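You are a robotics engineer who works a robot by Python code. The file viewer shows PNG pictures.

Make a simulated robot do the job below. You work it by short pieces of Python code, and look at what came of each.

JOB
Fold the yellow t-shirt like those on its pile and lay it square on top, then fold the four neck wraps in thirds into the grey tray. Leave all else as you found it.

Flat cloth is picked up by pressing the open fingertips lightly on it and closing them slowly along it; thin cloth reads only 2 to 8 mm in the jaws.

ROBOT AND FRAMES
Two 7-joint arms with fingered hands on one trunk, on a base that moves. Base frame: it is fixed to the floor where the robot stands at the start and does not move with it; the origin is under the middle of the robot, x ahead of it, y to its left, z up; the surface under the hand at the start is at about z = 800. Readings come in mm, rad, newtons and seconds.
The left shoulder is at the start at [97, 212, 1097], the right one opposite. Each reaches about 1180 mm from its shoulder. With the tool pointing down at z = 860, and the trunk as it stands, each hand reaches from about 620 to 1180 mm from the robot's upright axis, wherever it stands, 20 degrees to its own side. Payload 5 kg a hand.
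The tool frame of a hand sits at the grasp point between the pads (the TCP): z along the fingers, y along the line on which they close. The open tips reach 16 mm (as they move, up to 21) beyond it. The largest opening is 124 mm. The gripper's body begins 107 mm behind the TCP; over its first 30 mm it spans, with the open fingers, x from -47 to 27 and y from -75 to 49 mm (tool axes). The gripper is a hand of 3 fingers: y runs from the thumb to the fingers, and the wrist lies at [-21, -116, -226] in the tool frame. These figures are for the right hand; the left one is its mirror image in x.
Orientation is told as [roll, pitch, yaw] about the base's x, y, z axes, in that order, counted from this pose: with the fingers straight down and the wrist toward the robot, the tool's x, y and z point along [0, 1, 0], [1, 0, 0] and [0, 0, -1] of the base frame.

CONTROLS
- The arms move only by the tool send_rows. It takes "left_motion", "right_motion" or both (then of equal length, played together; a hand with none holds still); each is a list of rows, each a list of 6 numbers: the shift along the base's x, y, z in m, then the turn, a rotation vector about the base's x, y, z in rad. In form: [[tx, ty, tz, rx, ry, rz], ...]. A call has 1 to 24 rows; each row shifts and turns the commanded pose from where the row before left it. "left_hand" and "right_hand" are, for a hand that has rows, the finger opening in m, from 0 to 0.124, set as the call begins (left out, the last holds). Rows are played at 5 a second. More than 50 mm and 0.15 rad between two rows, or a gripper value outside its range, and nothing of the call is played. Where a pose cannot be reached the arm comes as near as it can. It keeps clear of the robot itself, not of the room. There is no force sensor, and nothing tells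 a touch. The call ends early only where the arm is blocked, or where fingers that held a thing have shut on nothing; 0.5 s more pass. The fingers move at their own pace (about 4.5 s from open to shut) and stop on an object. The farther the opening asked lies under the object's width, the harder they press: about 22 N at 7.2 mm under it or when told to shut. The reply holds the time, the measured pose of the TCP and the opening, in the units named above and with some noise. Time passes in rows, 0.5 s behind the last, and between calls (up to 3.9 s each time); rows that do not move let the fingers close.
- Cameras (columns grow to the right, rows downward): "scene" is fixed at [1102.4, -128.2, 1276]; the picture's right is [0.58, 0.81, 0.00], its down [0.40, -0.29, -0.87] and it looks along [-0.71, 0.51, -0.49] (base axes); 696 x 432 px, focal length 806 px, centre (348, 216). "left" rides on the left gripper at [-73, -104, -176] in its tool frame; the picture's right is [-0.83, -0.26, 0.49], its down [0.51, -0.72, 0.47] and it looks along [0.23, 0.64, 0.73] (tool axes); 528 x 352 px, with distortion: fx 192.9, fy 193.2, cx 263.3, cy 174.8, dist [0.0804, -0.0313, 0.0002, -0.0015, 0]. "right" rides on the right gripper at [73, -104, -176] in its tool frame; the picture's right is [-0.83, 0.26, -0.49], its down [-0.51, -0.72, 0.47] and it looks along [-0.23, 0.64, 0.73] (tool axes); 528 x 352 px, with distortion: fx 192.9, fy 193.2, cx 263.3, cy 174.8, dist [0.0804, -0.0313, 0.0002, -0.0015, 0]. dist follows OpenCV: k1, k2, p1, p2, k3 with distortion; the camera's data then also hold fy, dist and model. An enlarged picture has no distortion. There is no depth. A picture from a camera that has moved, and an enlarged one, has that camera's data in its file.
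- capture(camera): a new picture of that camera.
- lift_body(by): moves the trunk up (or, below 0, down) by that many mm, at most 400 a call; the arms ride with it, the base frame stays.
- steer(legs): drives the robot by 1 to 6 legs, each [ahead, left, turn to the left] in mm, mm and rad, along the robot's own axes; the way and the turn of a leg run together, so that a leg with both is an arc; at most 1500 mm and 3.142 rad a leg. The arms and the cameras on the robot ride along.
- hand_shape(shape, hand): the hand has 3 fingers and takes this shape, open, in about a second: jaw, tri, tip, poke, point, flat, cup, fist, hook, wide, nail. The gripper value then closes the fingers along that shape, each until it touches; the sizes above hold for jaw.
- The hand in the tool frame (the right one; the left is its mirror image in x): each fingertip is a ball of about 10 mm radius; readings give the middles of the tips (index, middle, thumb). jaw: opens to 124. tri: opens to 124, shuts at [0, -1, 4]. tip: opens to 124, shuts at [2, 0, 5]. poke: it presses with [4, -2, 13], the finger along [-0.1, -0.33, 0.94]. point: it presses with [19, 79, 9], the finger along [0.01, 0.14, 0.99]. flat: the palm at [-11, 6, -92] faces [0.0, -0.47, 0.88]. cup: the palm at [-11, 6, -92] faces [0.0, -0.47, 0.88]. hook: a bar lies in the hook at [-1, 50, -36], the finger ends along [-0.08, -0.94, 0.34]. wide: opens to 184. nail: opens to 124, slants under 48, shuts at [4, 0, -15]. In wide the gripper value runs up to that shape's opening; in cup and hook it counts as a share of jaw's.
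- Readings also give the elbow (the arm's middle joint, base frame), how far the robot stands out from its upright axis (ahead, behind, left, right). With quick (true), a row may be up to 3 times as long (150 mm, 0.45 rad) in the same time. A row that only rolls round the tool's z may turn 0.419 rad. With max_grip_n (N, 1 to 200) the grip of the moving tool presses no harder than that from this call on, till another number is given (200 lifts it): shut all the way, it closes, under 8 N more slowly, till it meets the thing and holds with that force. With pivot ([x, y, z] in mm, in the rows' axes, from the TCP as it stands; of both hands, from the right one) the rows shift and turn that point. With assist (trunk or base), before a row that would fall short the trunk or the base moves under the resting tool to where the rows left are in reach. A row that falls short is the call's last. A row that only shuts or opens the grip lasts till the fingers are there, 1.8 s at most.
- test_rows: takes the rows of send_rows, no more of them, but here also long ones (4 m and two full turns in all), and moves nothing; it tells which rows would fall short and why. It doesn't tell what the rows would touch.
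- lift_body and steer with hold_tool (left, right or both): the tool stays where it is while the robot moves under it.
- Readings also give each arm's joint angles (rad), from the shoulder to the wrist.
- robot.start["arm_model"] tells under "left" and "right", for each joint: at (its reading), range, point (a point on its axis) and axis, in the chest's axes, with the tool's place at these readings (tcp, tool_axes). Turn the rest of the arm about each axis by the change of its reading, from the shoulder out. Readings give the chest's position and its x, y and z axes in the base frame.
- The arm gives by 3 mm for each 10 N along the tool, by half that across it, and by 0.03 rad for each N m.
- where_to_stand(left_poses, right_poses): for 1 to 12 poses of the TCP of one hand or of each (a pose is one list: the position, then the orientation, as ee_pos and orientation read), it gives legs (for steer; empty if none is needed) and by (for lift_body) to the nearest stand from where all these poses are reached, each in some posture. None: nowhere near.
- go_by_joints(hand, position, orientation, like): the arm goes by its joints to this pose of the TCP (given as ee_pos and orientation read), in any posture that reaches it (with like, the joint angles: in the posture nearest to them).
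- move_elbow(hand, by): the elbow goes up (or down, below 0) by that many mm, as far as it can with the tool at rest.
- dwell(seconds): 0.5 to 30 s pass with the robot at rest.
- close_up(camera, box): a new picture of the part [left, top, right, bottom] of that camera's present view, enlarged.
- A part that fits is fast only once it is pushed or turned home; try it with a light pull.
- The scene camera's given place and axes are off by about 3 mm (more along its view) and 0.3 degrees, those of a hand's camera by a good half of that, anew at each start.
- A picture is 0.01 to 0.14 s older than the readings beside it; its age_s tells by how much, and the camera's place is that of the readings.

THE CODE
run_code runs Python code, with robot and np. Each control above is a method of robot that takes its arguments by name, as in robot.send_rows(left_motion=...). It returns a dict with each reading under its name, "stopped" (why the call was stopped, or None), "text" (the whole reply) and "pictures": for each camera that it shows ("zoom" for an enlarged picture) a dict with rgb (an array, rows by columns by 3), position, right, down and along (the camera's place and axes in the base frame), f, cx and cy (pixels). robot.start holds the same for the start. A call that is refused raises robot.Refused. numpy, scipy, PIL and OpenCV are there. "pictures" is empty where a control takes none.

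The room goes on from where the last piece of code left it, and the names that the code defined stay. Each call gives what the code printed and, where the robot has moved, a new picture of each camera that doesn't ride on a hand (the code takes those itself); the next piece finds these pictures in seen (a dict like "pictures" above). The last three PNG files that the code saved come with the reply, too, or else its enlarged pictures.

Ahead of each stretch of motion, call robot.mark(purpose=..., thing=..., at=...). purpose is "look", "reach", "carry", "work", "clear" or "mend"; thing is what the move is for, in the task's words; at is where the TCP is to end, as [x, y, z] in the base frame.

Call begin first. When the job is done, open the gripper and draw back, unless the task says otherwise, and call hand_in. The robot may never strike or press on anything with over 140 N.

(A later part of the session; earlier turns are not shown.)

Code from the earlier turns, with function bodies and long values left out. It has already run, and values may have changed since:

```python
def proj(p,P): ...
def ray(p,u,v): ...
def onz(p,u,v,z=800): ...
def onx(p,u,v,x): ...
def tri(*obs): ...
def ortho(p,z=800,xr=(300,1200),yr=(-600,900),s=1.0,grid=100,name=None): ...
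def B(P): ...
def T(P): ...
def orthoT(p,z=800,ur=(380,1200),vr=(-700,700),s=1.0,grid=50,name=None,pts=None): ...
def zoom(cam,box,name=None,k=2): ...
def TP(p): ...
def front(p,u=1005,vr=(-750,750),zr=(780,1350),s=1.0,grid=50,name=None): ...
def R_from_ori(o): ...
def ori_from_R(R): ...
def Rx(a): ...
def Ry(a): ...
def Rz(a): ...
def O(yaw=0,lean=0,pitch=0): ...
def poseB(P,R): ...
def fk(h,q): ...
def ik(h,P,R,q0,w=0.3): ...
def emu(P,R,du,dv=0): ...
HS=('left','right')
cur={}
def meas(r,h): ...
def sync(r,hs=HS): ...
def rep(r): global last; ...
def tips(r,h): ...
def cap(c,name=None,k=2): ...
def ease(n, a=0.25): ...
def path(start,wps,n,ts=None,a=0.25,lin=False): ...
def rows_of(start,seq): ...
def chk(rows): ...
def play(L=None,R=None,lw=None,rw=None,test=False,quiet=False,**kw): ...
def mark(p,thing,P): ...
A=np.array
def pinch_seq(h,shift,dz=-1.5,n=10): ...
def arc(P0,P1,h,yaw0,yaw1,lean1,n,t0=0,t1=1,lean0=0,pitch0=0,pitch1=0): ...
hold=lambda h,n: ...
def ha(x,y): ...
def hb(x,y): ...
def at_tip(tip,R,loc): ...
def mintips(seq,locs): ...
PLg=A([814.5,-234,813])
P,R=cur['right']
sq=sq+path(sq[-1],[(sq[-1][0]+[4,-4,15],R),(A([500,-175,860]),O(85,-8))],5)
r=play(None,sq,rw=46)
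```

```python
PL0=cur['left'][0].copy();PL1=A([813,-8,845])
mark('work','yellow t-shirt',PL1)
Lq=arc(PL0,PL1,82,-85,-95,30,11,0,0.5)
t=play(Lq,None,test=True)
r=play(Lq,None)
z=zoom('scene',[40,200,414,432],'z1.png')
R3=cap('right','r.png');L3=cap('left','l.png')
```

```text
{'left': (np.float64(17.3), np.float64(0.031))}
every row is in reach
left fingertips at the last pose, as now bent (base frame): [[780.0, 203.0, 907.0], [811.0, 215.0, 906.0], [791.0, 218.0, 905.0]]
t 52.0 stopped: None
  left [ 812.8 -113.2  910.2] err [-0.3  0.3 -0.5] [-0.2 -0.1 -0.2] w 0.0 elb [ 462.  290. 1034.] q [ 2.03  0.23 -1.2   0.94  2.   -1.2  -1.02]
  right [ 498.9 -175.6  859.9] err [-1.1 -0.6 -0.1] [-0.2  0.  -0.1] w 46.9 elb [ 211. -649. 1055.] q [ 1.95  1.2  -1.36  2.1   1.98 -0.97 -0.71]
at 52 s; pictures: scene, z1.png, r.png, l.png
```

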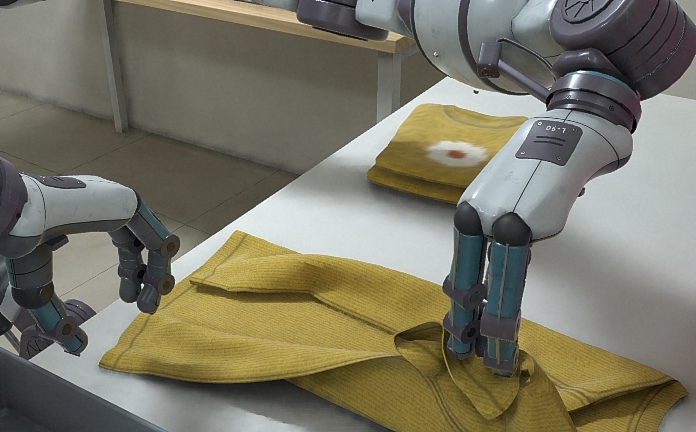

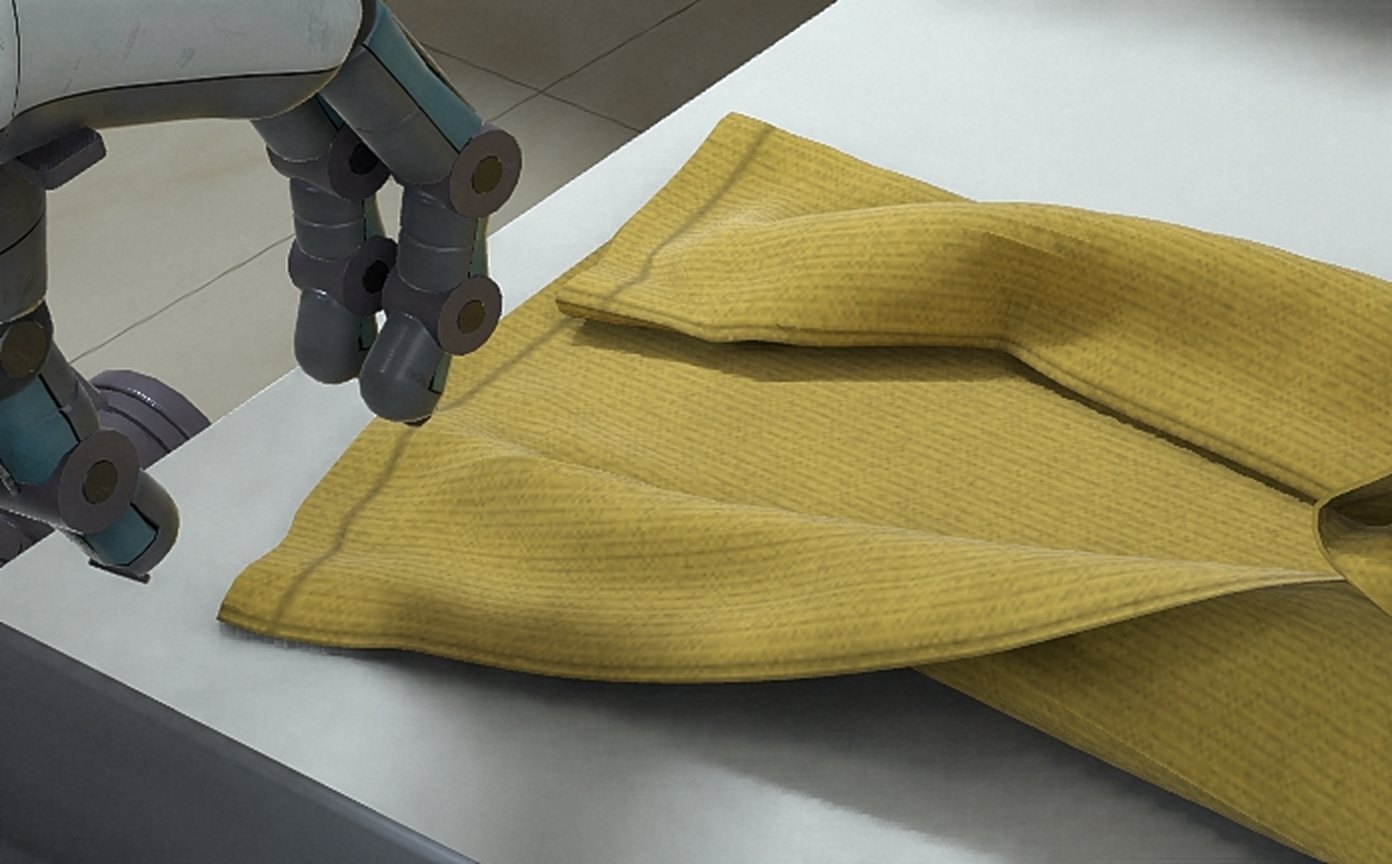

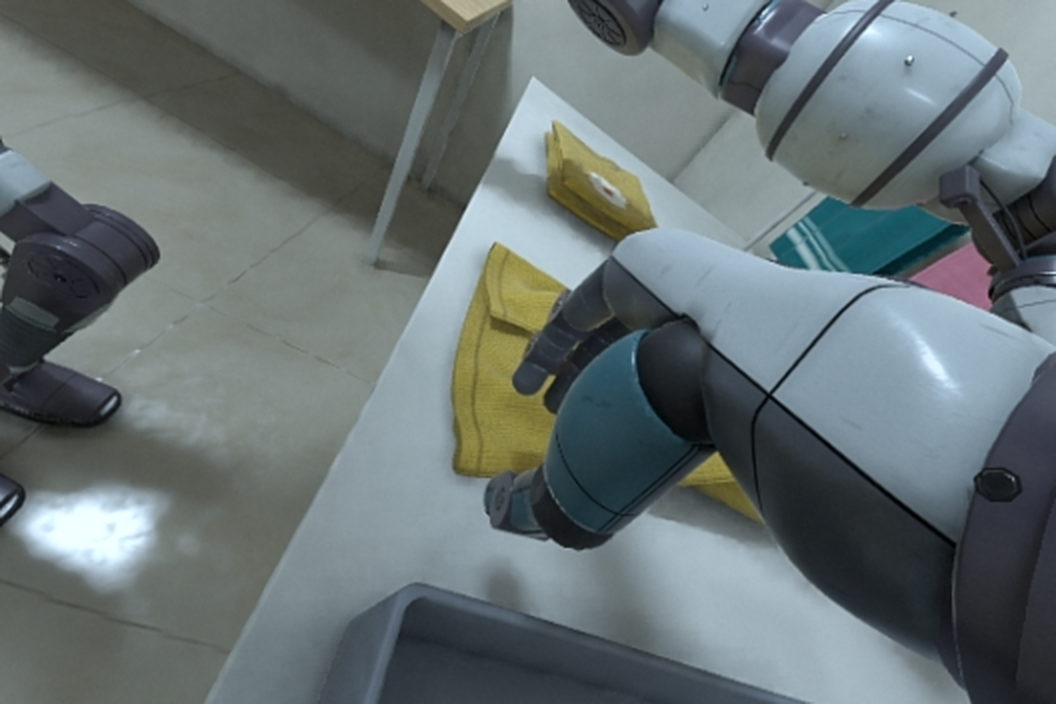

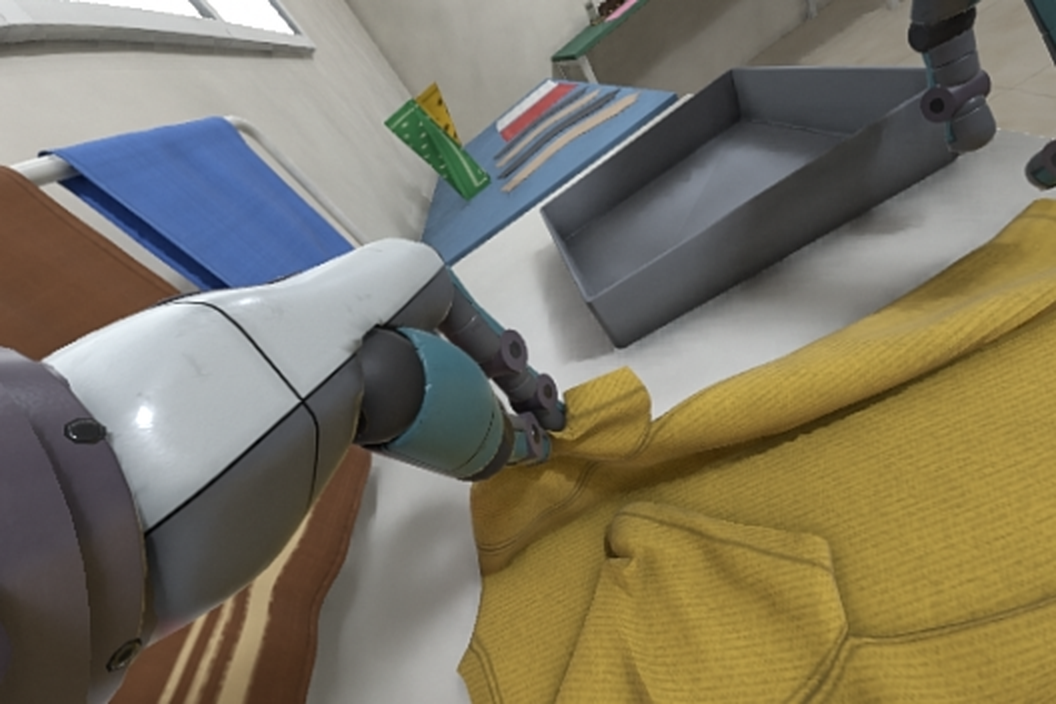

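```python
def curve_tri(pa,ptsa,pb,ptsb):
    ptsb=A(ptsb,float);t=np.linspace(0,len(ptsb)-1,300)
    dense=np.stack([np.interp(t,np.arange(len(ptsb)),ptsb[:,k]) for k in range(2)],1)
    out=[]
    for a in ptsa:
        best=min((tri((pa,*a),(pb,*b)) for b in dense[::2]),key=lambda x:x[1][0])
        out.append((np.round(T(best[0])),best[1][0]))
    return out
for x in curve_tri(z,A([(220,620),(400,648),(550,678),(700,682),(850,672),(1000,648),(1150,608),(1300,580)])/2,L3,A([(1045,200),(980,245),(900,293),(840,332),(760,365),(700,392),(660,420),(645,440)])/2): print(x)
print('fold base',[np.round(T(onz(z,x/2,y/2,803))) for x,y in [(915,668),(1100,765),(1290,860)]])
print('hem',[np.round(T(onz(R3,x/2,y/2,803))) for x,y in [(455,472),(455,370),(470,305),(497,243)]])
```

```text
(array([ 480., -183.,  799.]), 0.1)
(array([ 529., -172.,  805.]), 0.3)
(array([ 569., -166.,  809.]), 0.3)
(array([ 606., -155.,  817.]), 0.1)
(array([ 641., -144.,  827.]), 0.3)
(array([ 675., -135.,  843.]), 0.2)
(array([ 706., -124.,  859.]), 0.1)
(array([ 736., -112.,  871.]), 0.2)
fold base [array([ 636., -114.,  803.]), array([ 690., -119.,  803.]), array([ 741., -122.,  803.])]
hem [array([ 482., -182.,  803.]), array([ 461., -109.,  803.]), array([455., -36., 803.]), array([460.,  77., 803.])]
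at 52 s; pictures: none, as the robot has not moved
```

```python
thumbR=[-0.3,-51,3.6]
Rs=O(90,-22)
Rq=path(cur['right'],[at_tip([600,-212,845],O(90,-18),thumbR),at_tip([645,-200,820],Rs,thumbR),at_tip([648,-152,813],Rs,thumbR)],14)
t=play(None,Rq,test=True)
mark('mend','yellow t-shirt',Rq[-1][0])
r=play(None,Rq,rw=80)
print(np.round(tips(r,'right'),1))
z=zoom('scene',[40,200,414,432],'z1.png')
R3=cap('right','r.png');L3=cap('left','l.png')
```

```text
{'right': (np.float64(20.9), np.float64(0.034))}
every row is in reach
right fingertips at the last pose, as now bent (base frame): [[617.0, 181.0, 844.0], [638.0, 190.0, 844.0], [648.0, 127.0, 819.0]]
t 55.8 stopped: None
  left [ 812.9 -113.2  910.9] err [-0.2  0.3  0.2] [-0.2 -0.1 -0.2] w 0.0 elb [ 463.  289. 1035.] q [ 2.04  0.23 -1.2   0.94  2.   -1.21 -1.02]
  right [ 646.9 -106.6  835.4] err [-0.8 -0.6 -0. ] [ 0.1 -0.2  0. ] w 77.2 elb [ 316. -569.  998.] q [ 1.86  0.9  -1.3   1.65  2.25 -0.97 -1.12]
[[ 639.4  -57.6  850. ]
 [ 662.3  -58.7  848.8]
 [ 646.4 -151.3  812.9]]
at 56 s; pictures: scene, z1.png, r.png, l.png
```

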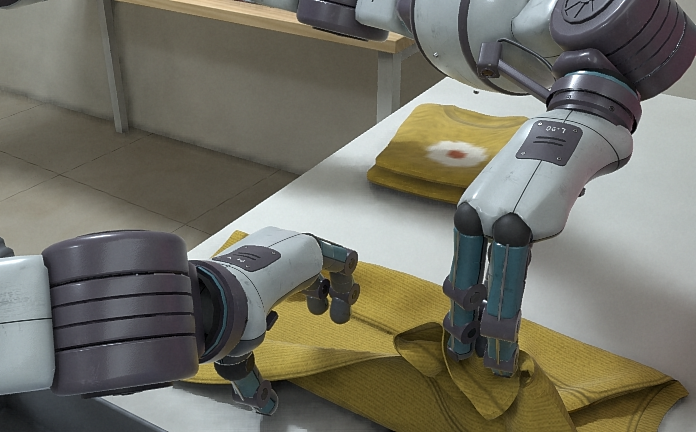

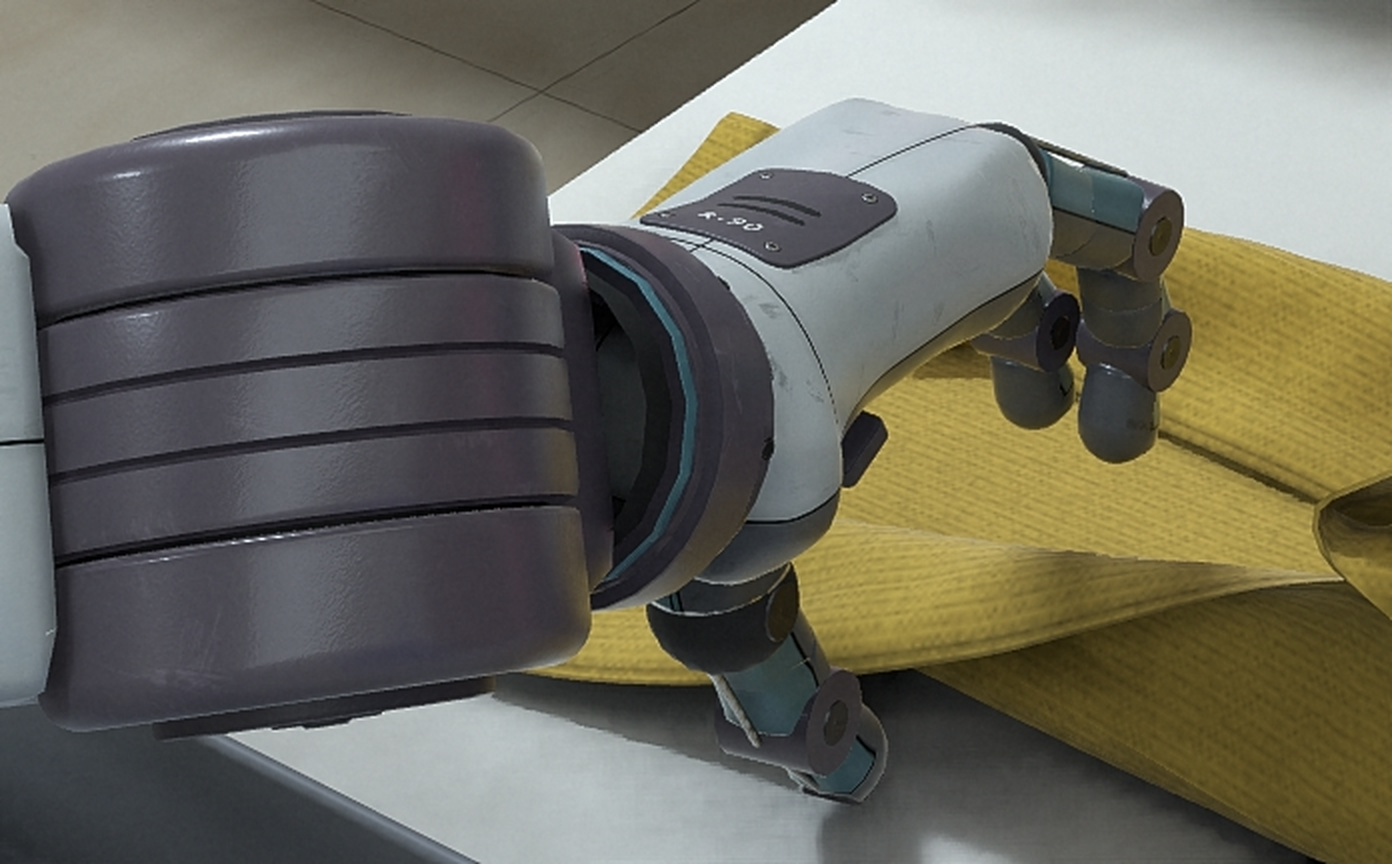

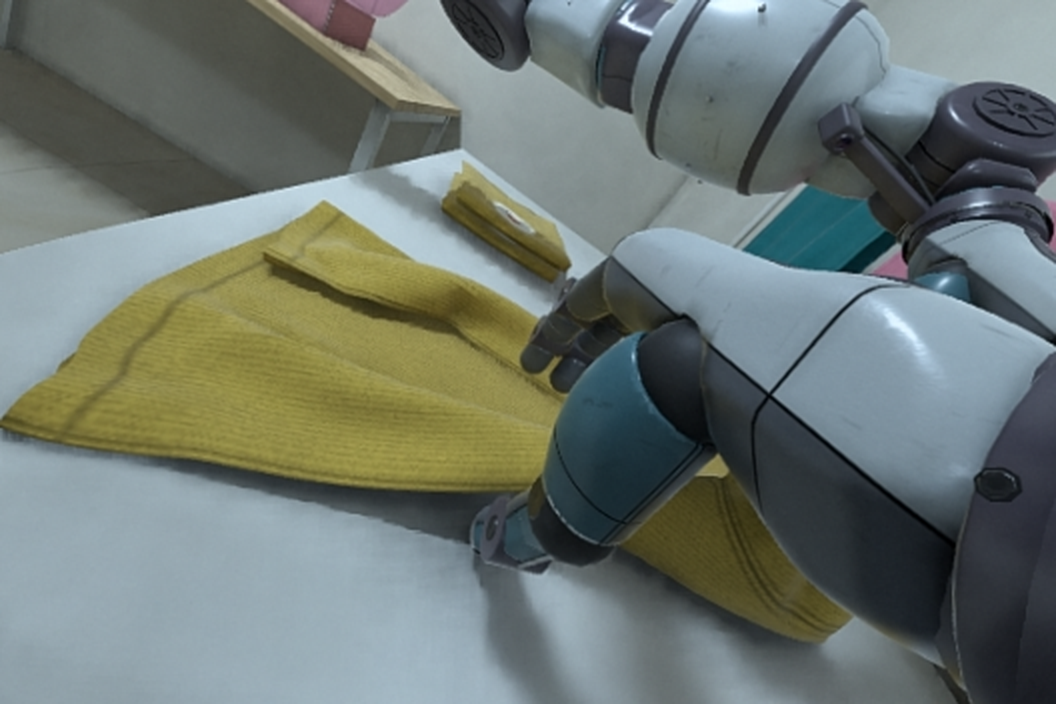

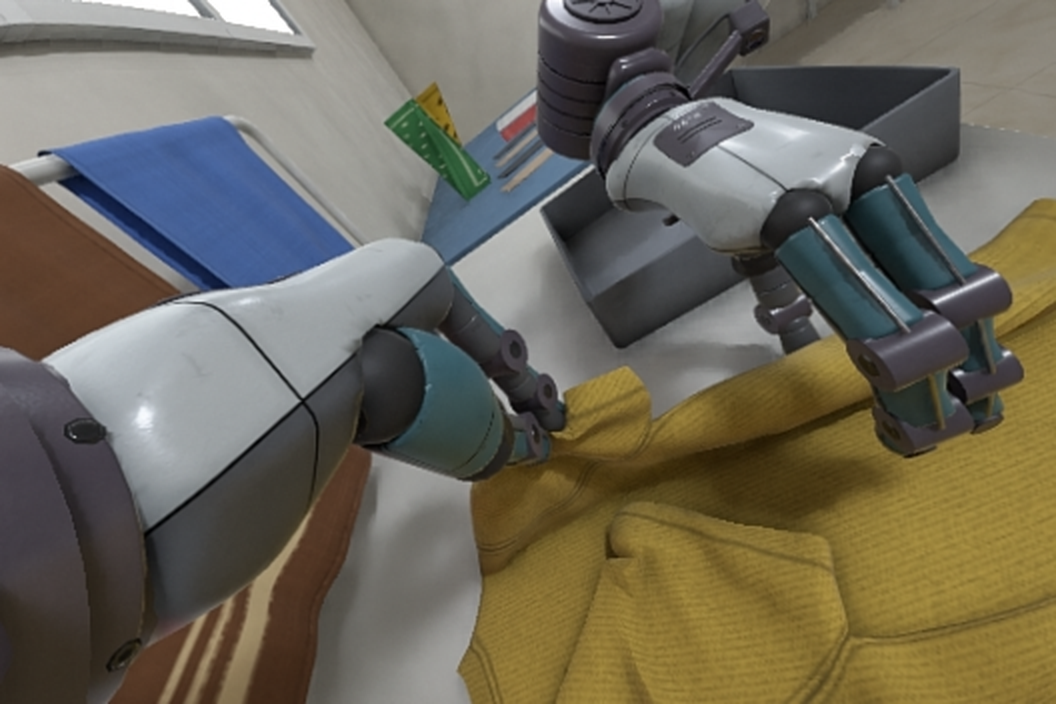

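```python
Rq=path(cur['right'],[at_tip([642,-128,816],Rs,thumbR),at_tip([605,-126,824],Rs,thumbR),at_tip([555,-128,834],Rs,thumbR),at_tip([505,-124,843],O(90,-18),thumbR)],14)
t=play(None,Rq,test=True)
r=play(None,Rq)
print(np.round(tips(r,'right'),1))
z=zoom('scene',[40,200,414,432],'z1.png')
R3=cap('right','r.png');L3=cap('left','l.png')
```

```text
{'right': (np.float64(16.7), np.float64(0.02))}
every row is in reach
right fingertips at the last pose, as now bent (base frame): [[467.0, 168.0, 873.0], [489.0, 176.0, 873.0], [512.0, 83.0, 843.0]]
t 59.0 stopped: None
  left [ 812.8 -113.2  911. ] err [-0.3  0.3  0.3] [-0.2 -0.1 -0.2] w 0.0 elb [ 463.  289. 1035.] q [ 2.04  0.23 -1.2   0.94  2.   -1.21 -1.02]
  right [503.7 -76.9 862.2] err [-1.  -0.3  0. ] [ 0.3 -0.  -0.1] w 77.2 elb [ 264. -616. 1032.] q [ 1.92  1.06 -1.37  2.08  2.06 -0.82 -0.8 ]
[[ 496.4  -27.   873.5]
 [ 519.3  -28.3  872.3]
 [ 503.  -123.   842.8]]
at 59 s; pictures: scene, z1.png, r.png, l.png
```

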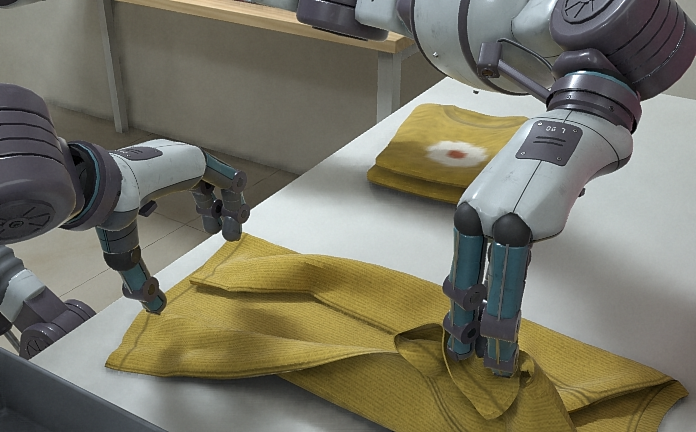

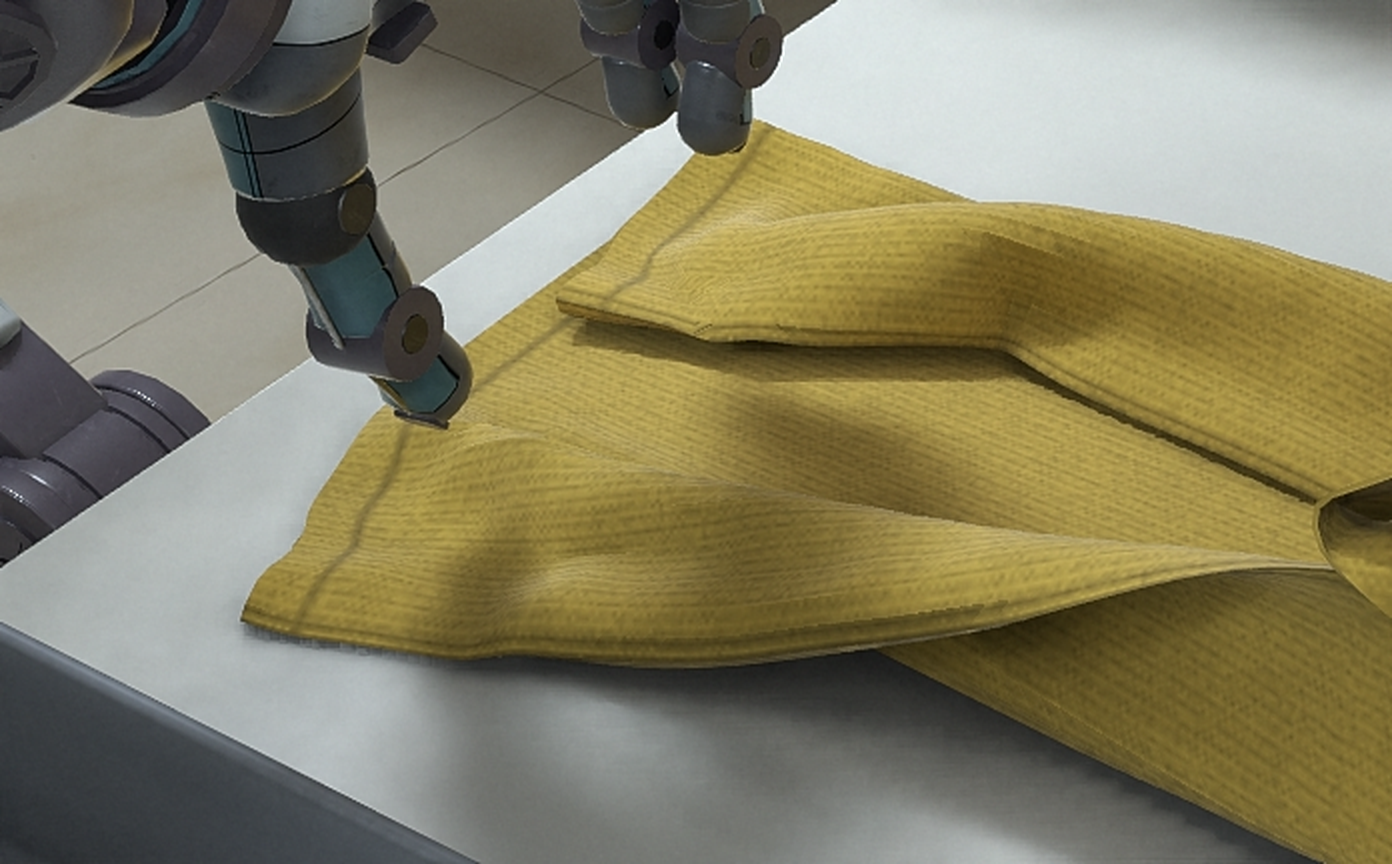

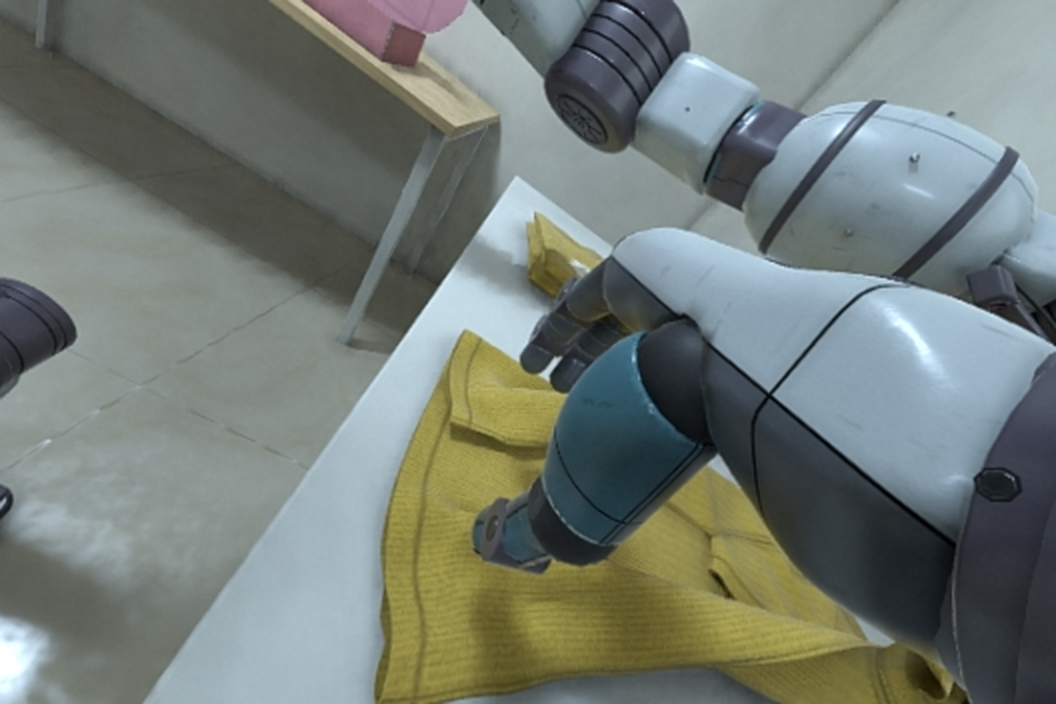

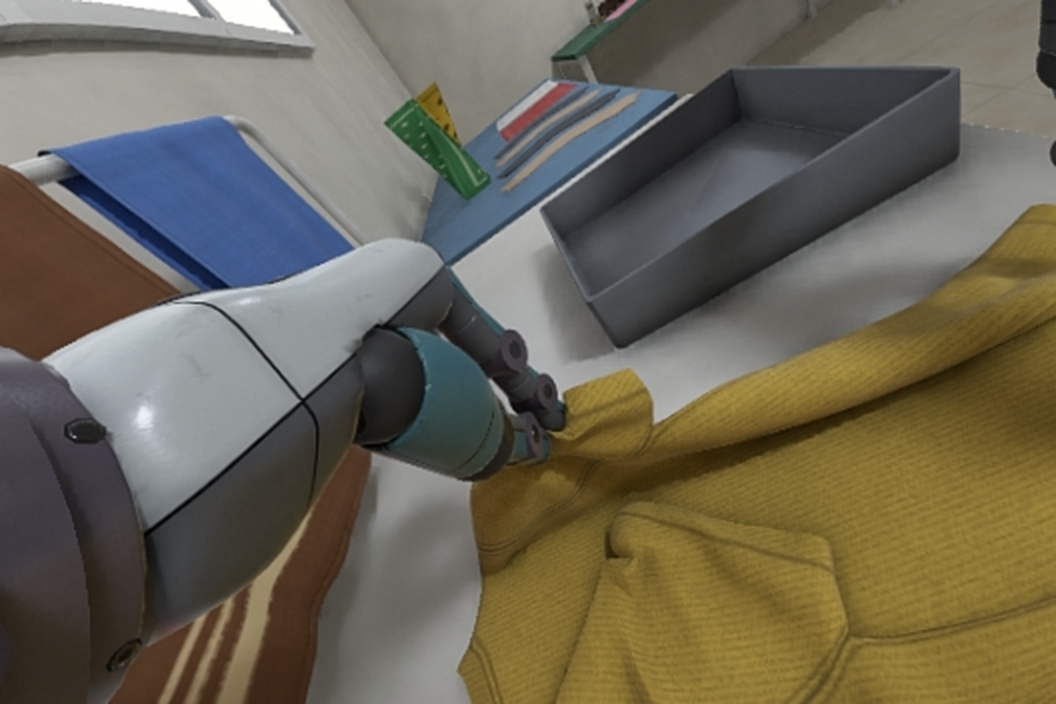

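```python
Lq=arc(PL0,PL1+[0,0,3],82,-85,-95,30,12,0.5,1)
Rq=path(cur['right'],[at_tip([530,-170,865],O(90,-18),thumbR),at_tip([570,-200,850],O(90,-20),thumbR)],12)
t=play(Lq,Rq,test=True)
mark('work','yellow t-shirt',PL1)
r=play(Lq,Rq)
z=zoom('scene',[90,170,510,432],'z1.png')
R3=cap('right','r.png');L3=cap('left','l.png')
```

```text
{'left': (np.float64(13.9), np.float64(0.028)), 'right': (np.float64(11.5), np.float64(0.007))}
every row is in reach
left fingertips at the last pose, as now bent (base frame): [[738.0, 301.0, 844.0], [770.0, 310.0, 846.0], [750.0, 314.0, 842.0]]
right fingertips at the last pose, as now bent (base frame): [[557.0, 122.0, 884.0], [579.0, 130.0, 883.0], [601.0, 39.0, 850.0]]
t 62.1 stopped: None
  left [812.2  -8.  848. ] err [-0.8 -0.   0. ] [-0.   0.  -0.3] w 0.0 elb [429. 353. 960.] q [ 1.85  0.37 -1.04  0.91  2.19 -1.29 -1.38]
  right [ 568.9 -154.1  870. ] err [-0.8 -0.8 -0.8] [ 0.1 -0.1  0.1] w 77.2 elb [ 250. -624. 1030.] q [ 1.88  1.09 -1.3   1.87  2.25 -0.97 -1.05]
at 63 s; pictures: scene, z1.png, r.png, l.png
```

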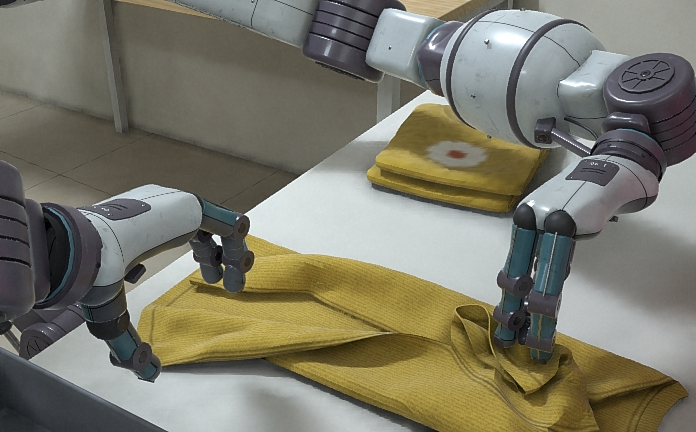

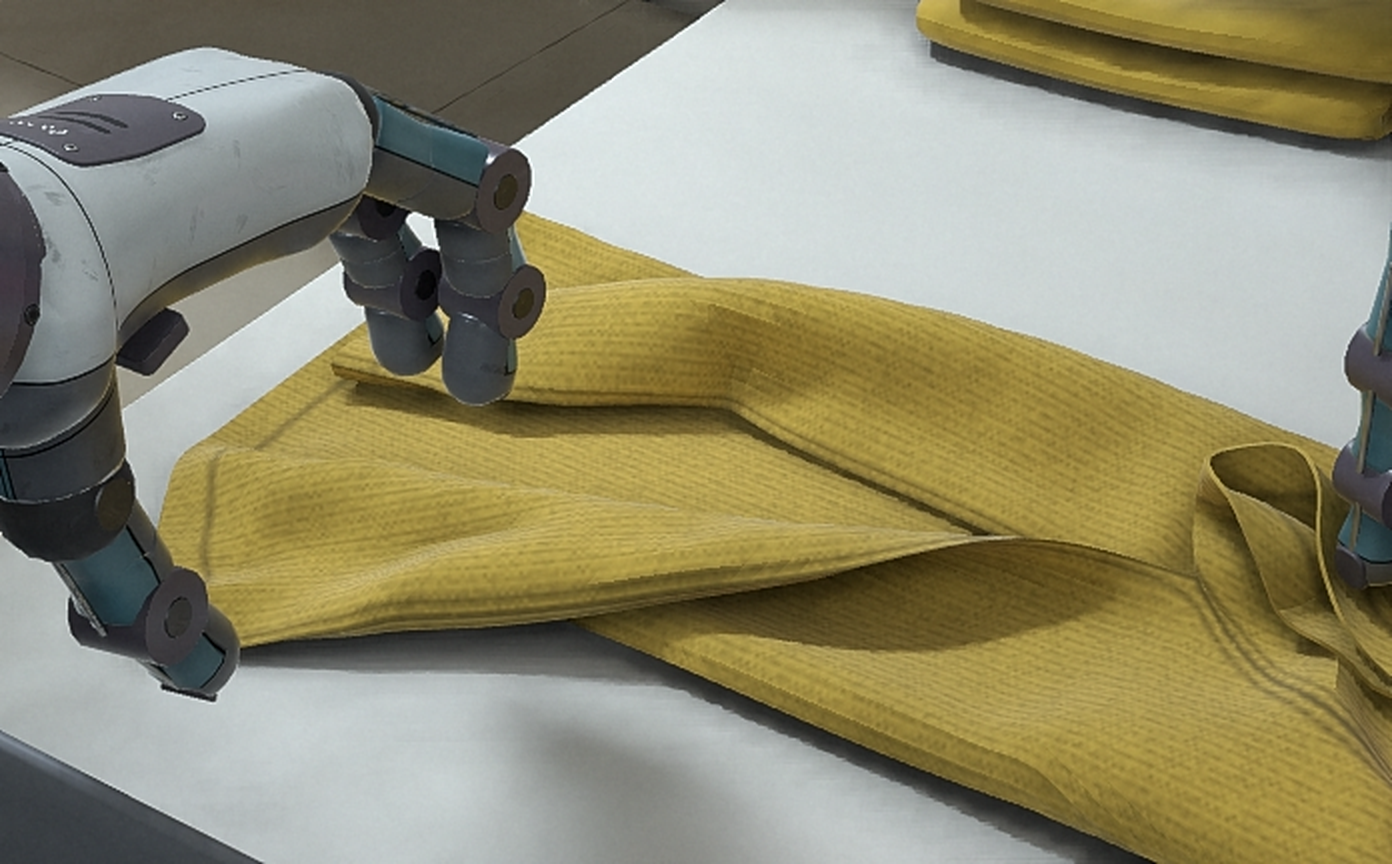

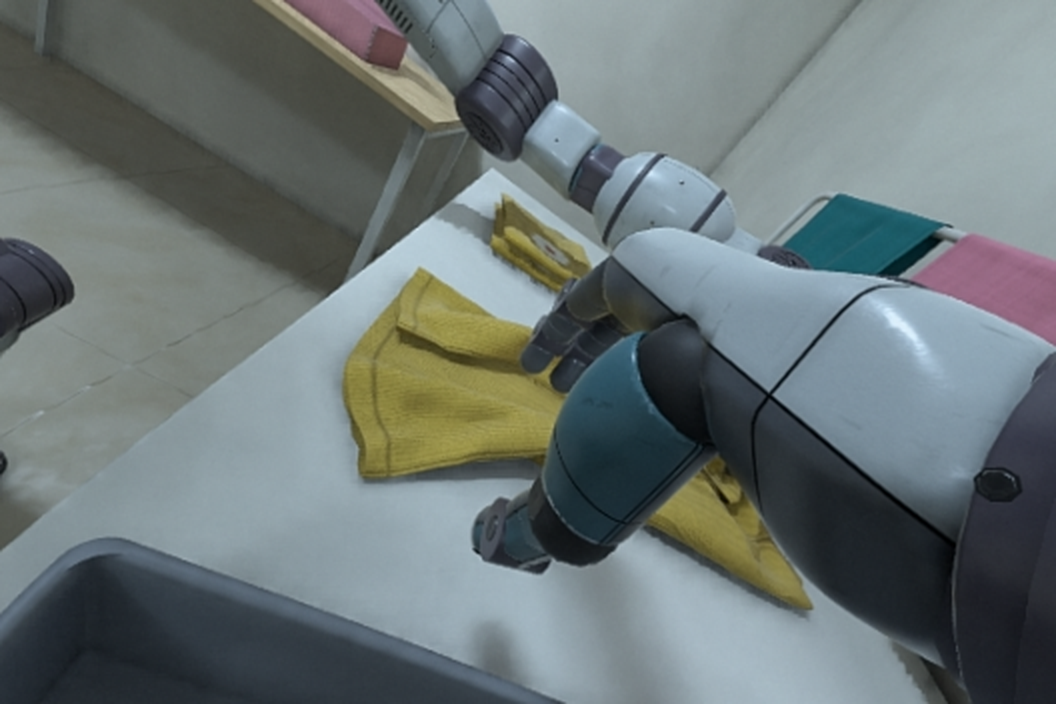

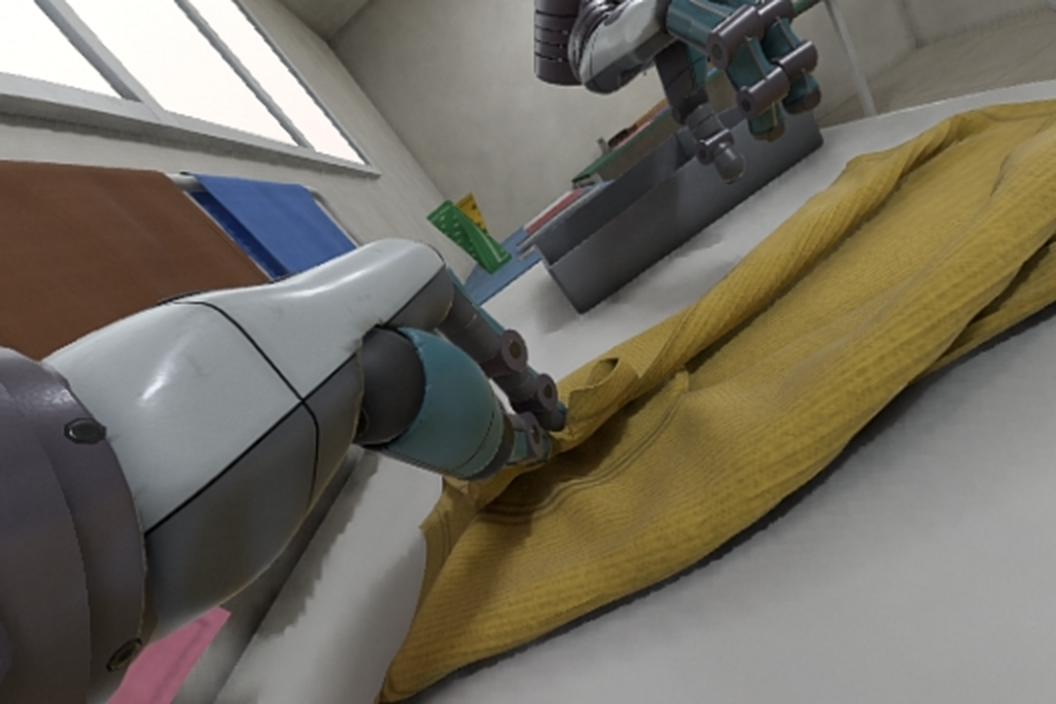

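```python
zr=zoom('right',[160,170,290,257],'z2.png')
for x in curve_tri(z,A([(260,643),(350,634),(480,626),(580,618),(700,598)])/2,R3,A([(362,477),(400,475),(440,467),(480,460),(545,458),(600,457)])/2): print(x)
print()
for x in curve_tri(z,A([(800,578),(900,553),(1000,536),(1100,548),(1195,575)])/2,L3,A([(760,250),(730,275),(700,300),(665,322),(645,345),(635,380)])/2): print(x)
print('corner',np.round(T(onz(R3,361/2,477/2,802))))
print('fold base',[np.round(T(onz(z,x/2,y/2,803))) for x,y in [(580,622),(750,700),(950,780),(1100,850)]])
orthoT(seen['scene'],806,(400,1000),(-250,150),1.6,name='o1.png')
```

```text
(array([ 534., -152.,  802.]), 0.0)
(array([ 553., -137.,  803.]), 0.1)
(array([ 582., -117.,  804.]), 0.1)
(array([ 607., -105.,  809.]), 0.1)
(array([640., -94., 822.]), 0.1)

(array([659., -75., 824.]), 0.0)
(array([680., -59., 830.]), 0.1)
(array([704., -45., 836.]), 0.0)
(array([729., -36., 836.]), 0.1)
(array([749., -22., 827.]), 1.9)
corner [ 506. -171.  802.]
fold base [array([ 603., -101.,  803.]), array([ 661., -103.,  803.]), array([ 721., -102.,  803.]), array([ 765., -104.,  803.])]
at 63 s; pictures: z2.png, o1.png
```

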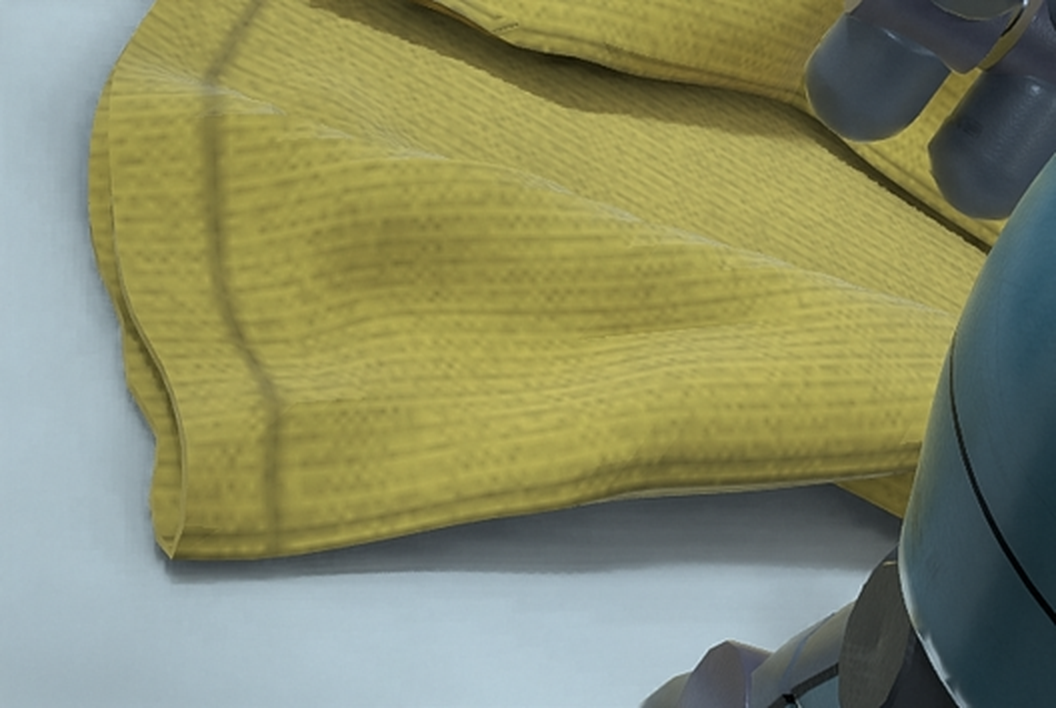

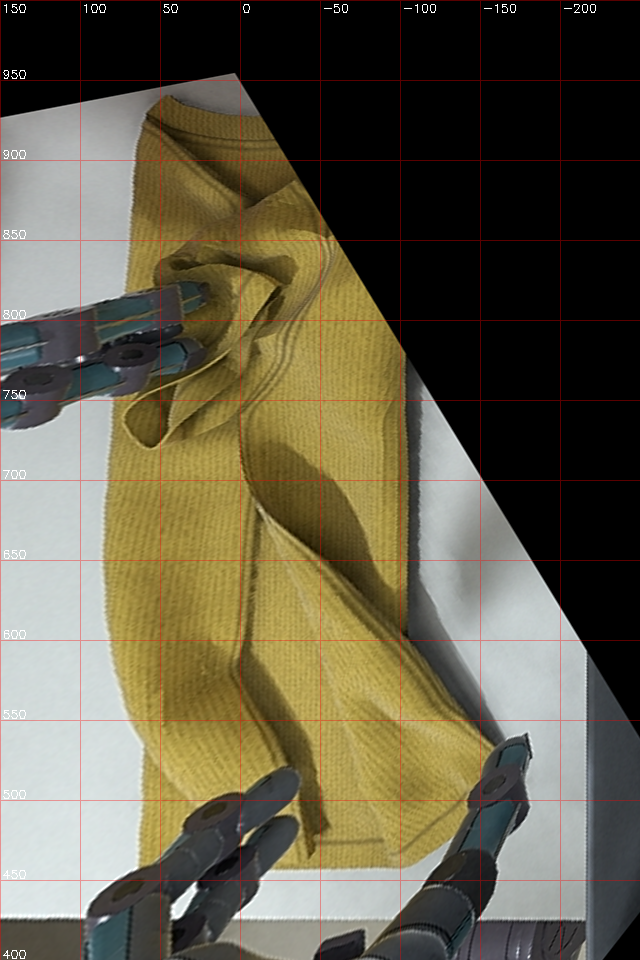

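```python
Rs=O(90,-22)
Rq=path(cur['right'],[at_tip([680,-135,845],Rs,thumbR),at_tip([705,-90,826],Rs,thumbR),at_tip([692,-52,825],Rs,thumbR),at_tip([650,-45,825],Rs,thumbR)],17)
t=play(None,Rq,test=True)
mark('mend','yellow t-shirt',Rq[-1][0])
r=play(None,Rq)
print(np.round(tips(r,'right'),1))
z=zoom('scene',[90,170,510,432],'z1.png')
R3=cap('right','r.png');L3=cap('left','l.png')
```

```text
{'right': (np.float64(21.1), np.float64(0.005))}
every row is in reach
right fingertips at the last pose, as now bent (base frame): [[571.0, 295.0, 862.0], [592.0, 303.0, 861.0], [615.0, 212.0, 825.0]]
t 66.4 stopped: None
  left [812.4  -7.7 848.1] err [-0.6  0.3  0.1] [ 0.1  0.1 -0.3] w 0.0 elb [429. 353. 960.] q [ 1.85  0.37 -1.04  0.91  2.19 -1.29 -1.38]
  right [ 6.484e+02 -5.000e-01  8.472e+02] err [-1.3 -1.4 -0.2] [ 0.1 -0.  -0.1] w 77.2 elb [ 367. -515. 1004.] q [ 1.92  0.75 -1.36  1.66  2.15 -0.86 -0.96]
[[641.2  48.5 861.8]
 [664.1  47.4 860.5]
 [647.7 -45.2 824.7]]
at 68 s; pictures: scene, z1.png, r.png, l.png
```

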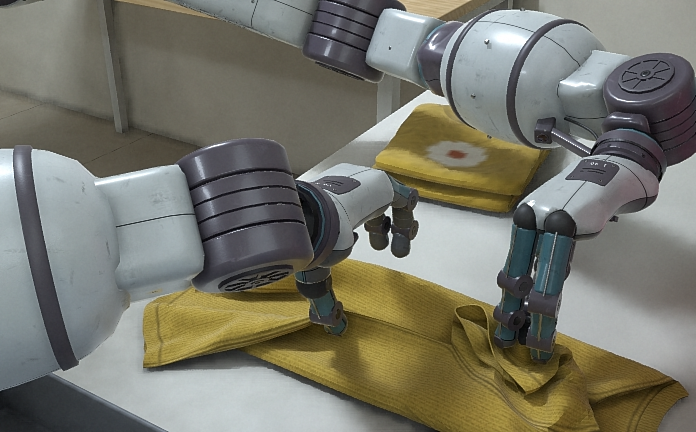

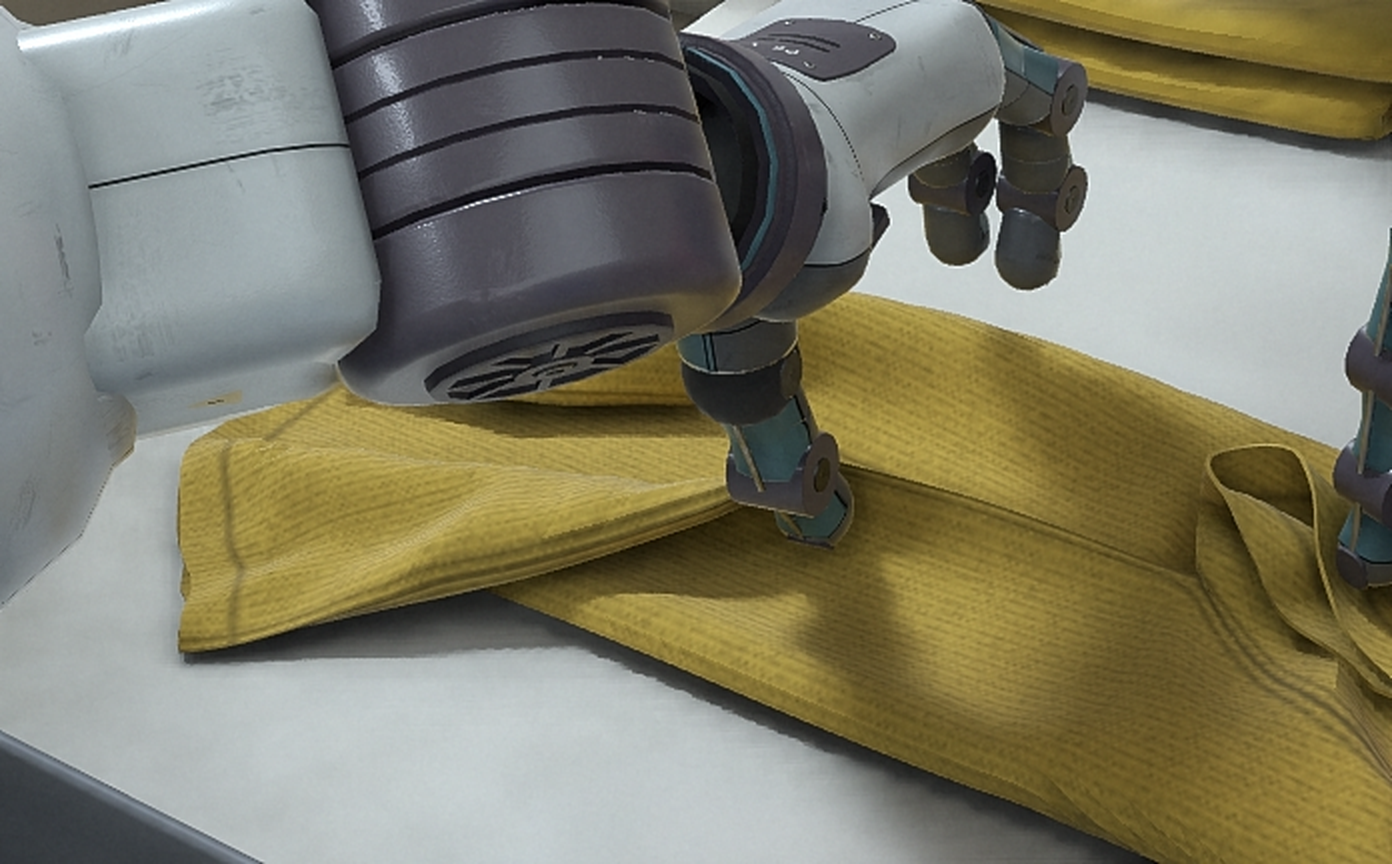

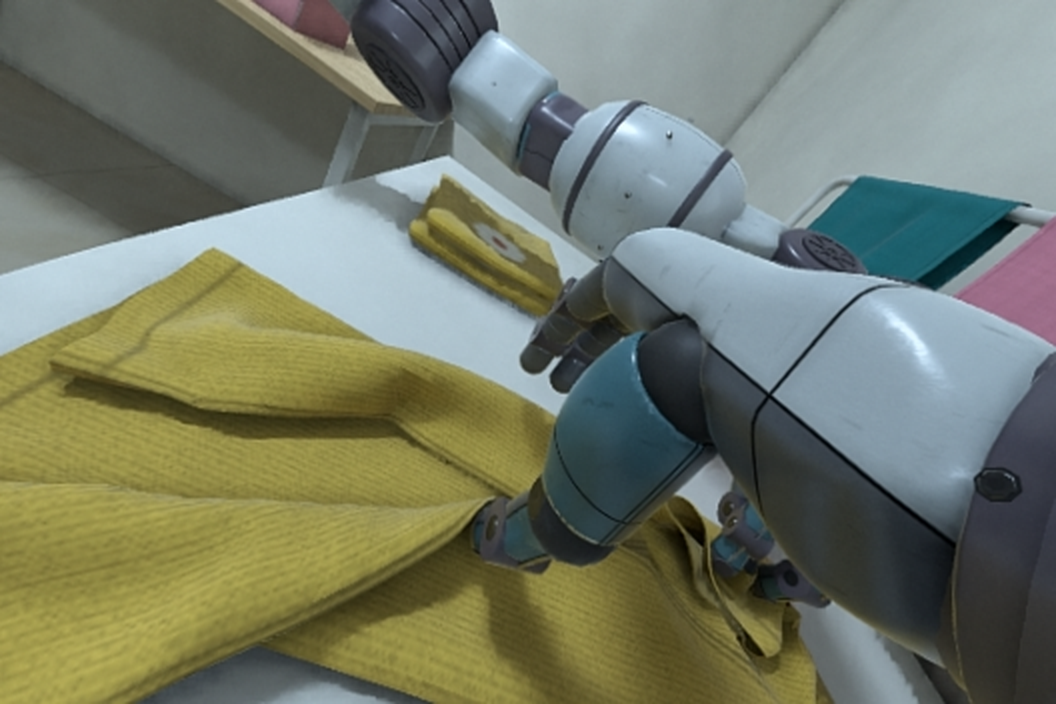

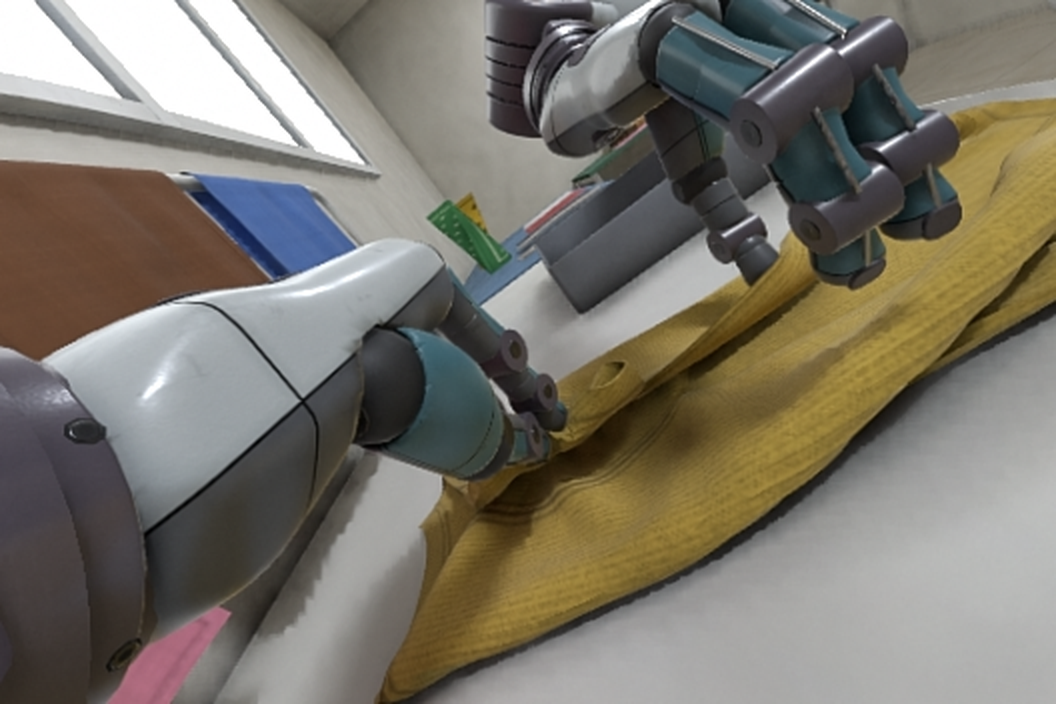

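```python
Rq=path(cur['right'],[at_tip([620,-56,821],Rs,thumbR),at_tip([560,-66,820],Rs,thumbR),at_tip([510,-66,821],Rs,thumbR)],13)
t=play(None,Rq,test=True)
r=play(None,Rq)
print(np.round(tips(r,'right'),1))
z=zoom('scene',[90,170,510,432],'z1.png')
R3=cap('right','r.png')
```

```text
{'right': (np.float64(13.6), np.float64(0.0))}
every row is in reach
right fingertips at the last pose, as now bent (base frame): [[450.0, 221.0, 858.0], [472.0, 229.0, 857.0], [494.0, 138.0, 821.0]]
t 70.8 stopped: None
  left [812.5  -7.7 847.9] err [-0.5  0.3 -0.1] [ 0.1  0.1 -0.3] w 0.0 elb [429. 353. 960.] q [ 1.85  0.37 -1.04  0.91  2.19 -1.29 -1.38]
  right [509.6 -20.9 843.3] err [-0.1 -0.8 -0.1] [ 0.1  0.1 -0.1] w 79.1 elb [ 297. -589. 1018.] q [ 1.91  0.97 -1.43  2.06  2.05 -0.7  -0.79]
[[502.3  28.2 857.9]
 [525.2  27.  856.6]
 [509.6 -66.3 819.9]]
at 71 s; pictures: scene, z1.png, r.png
```

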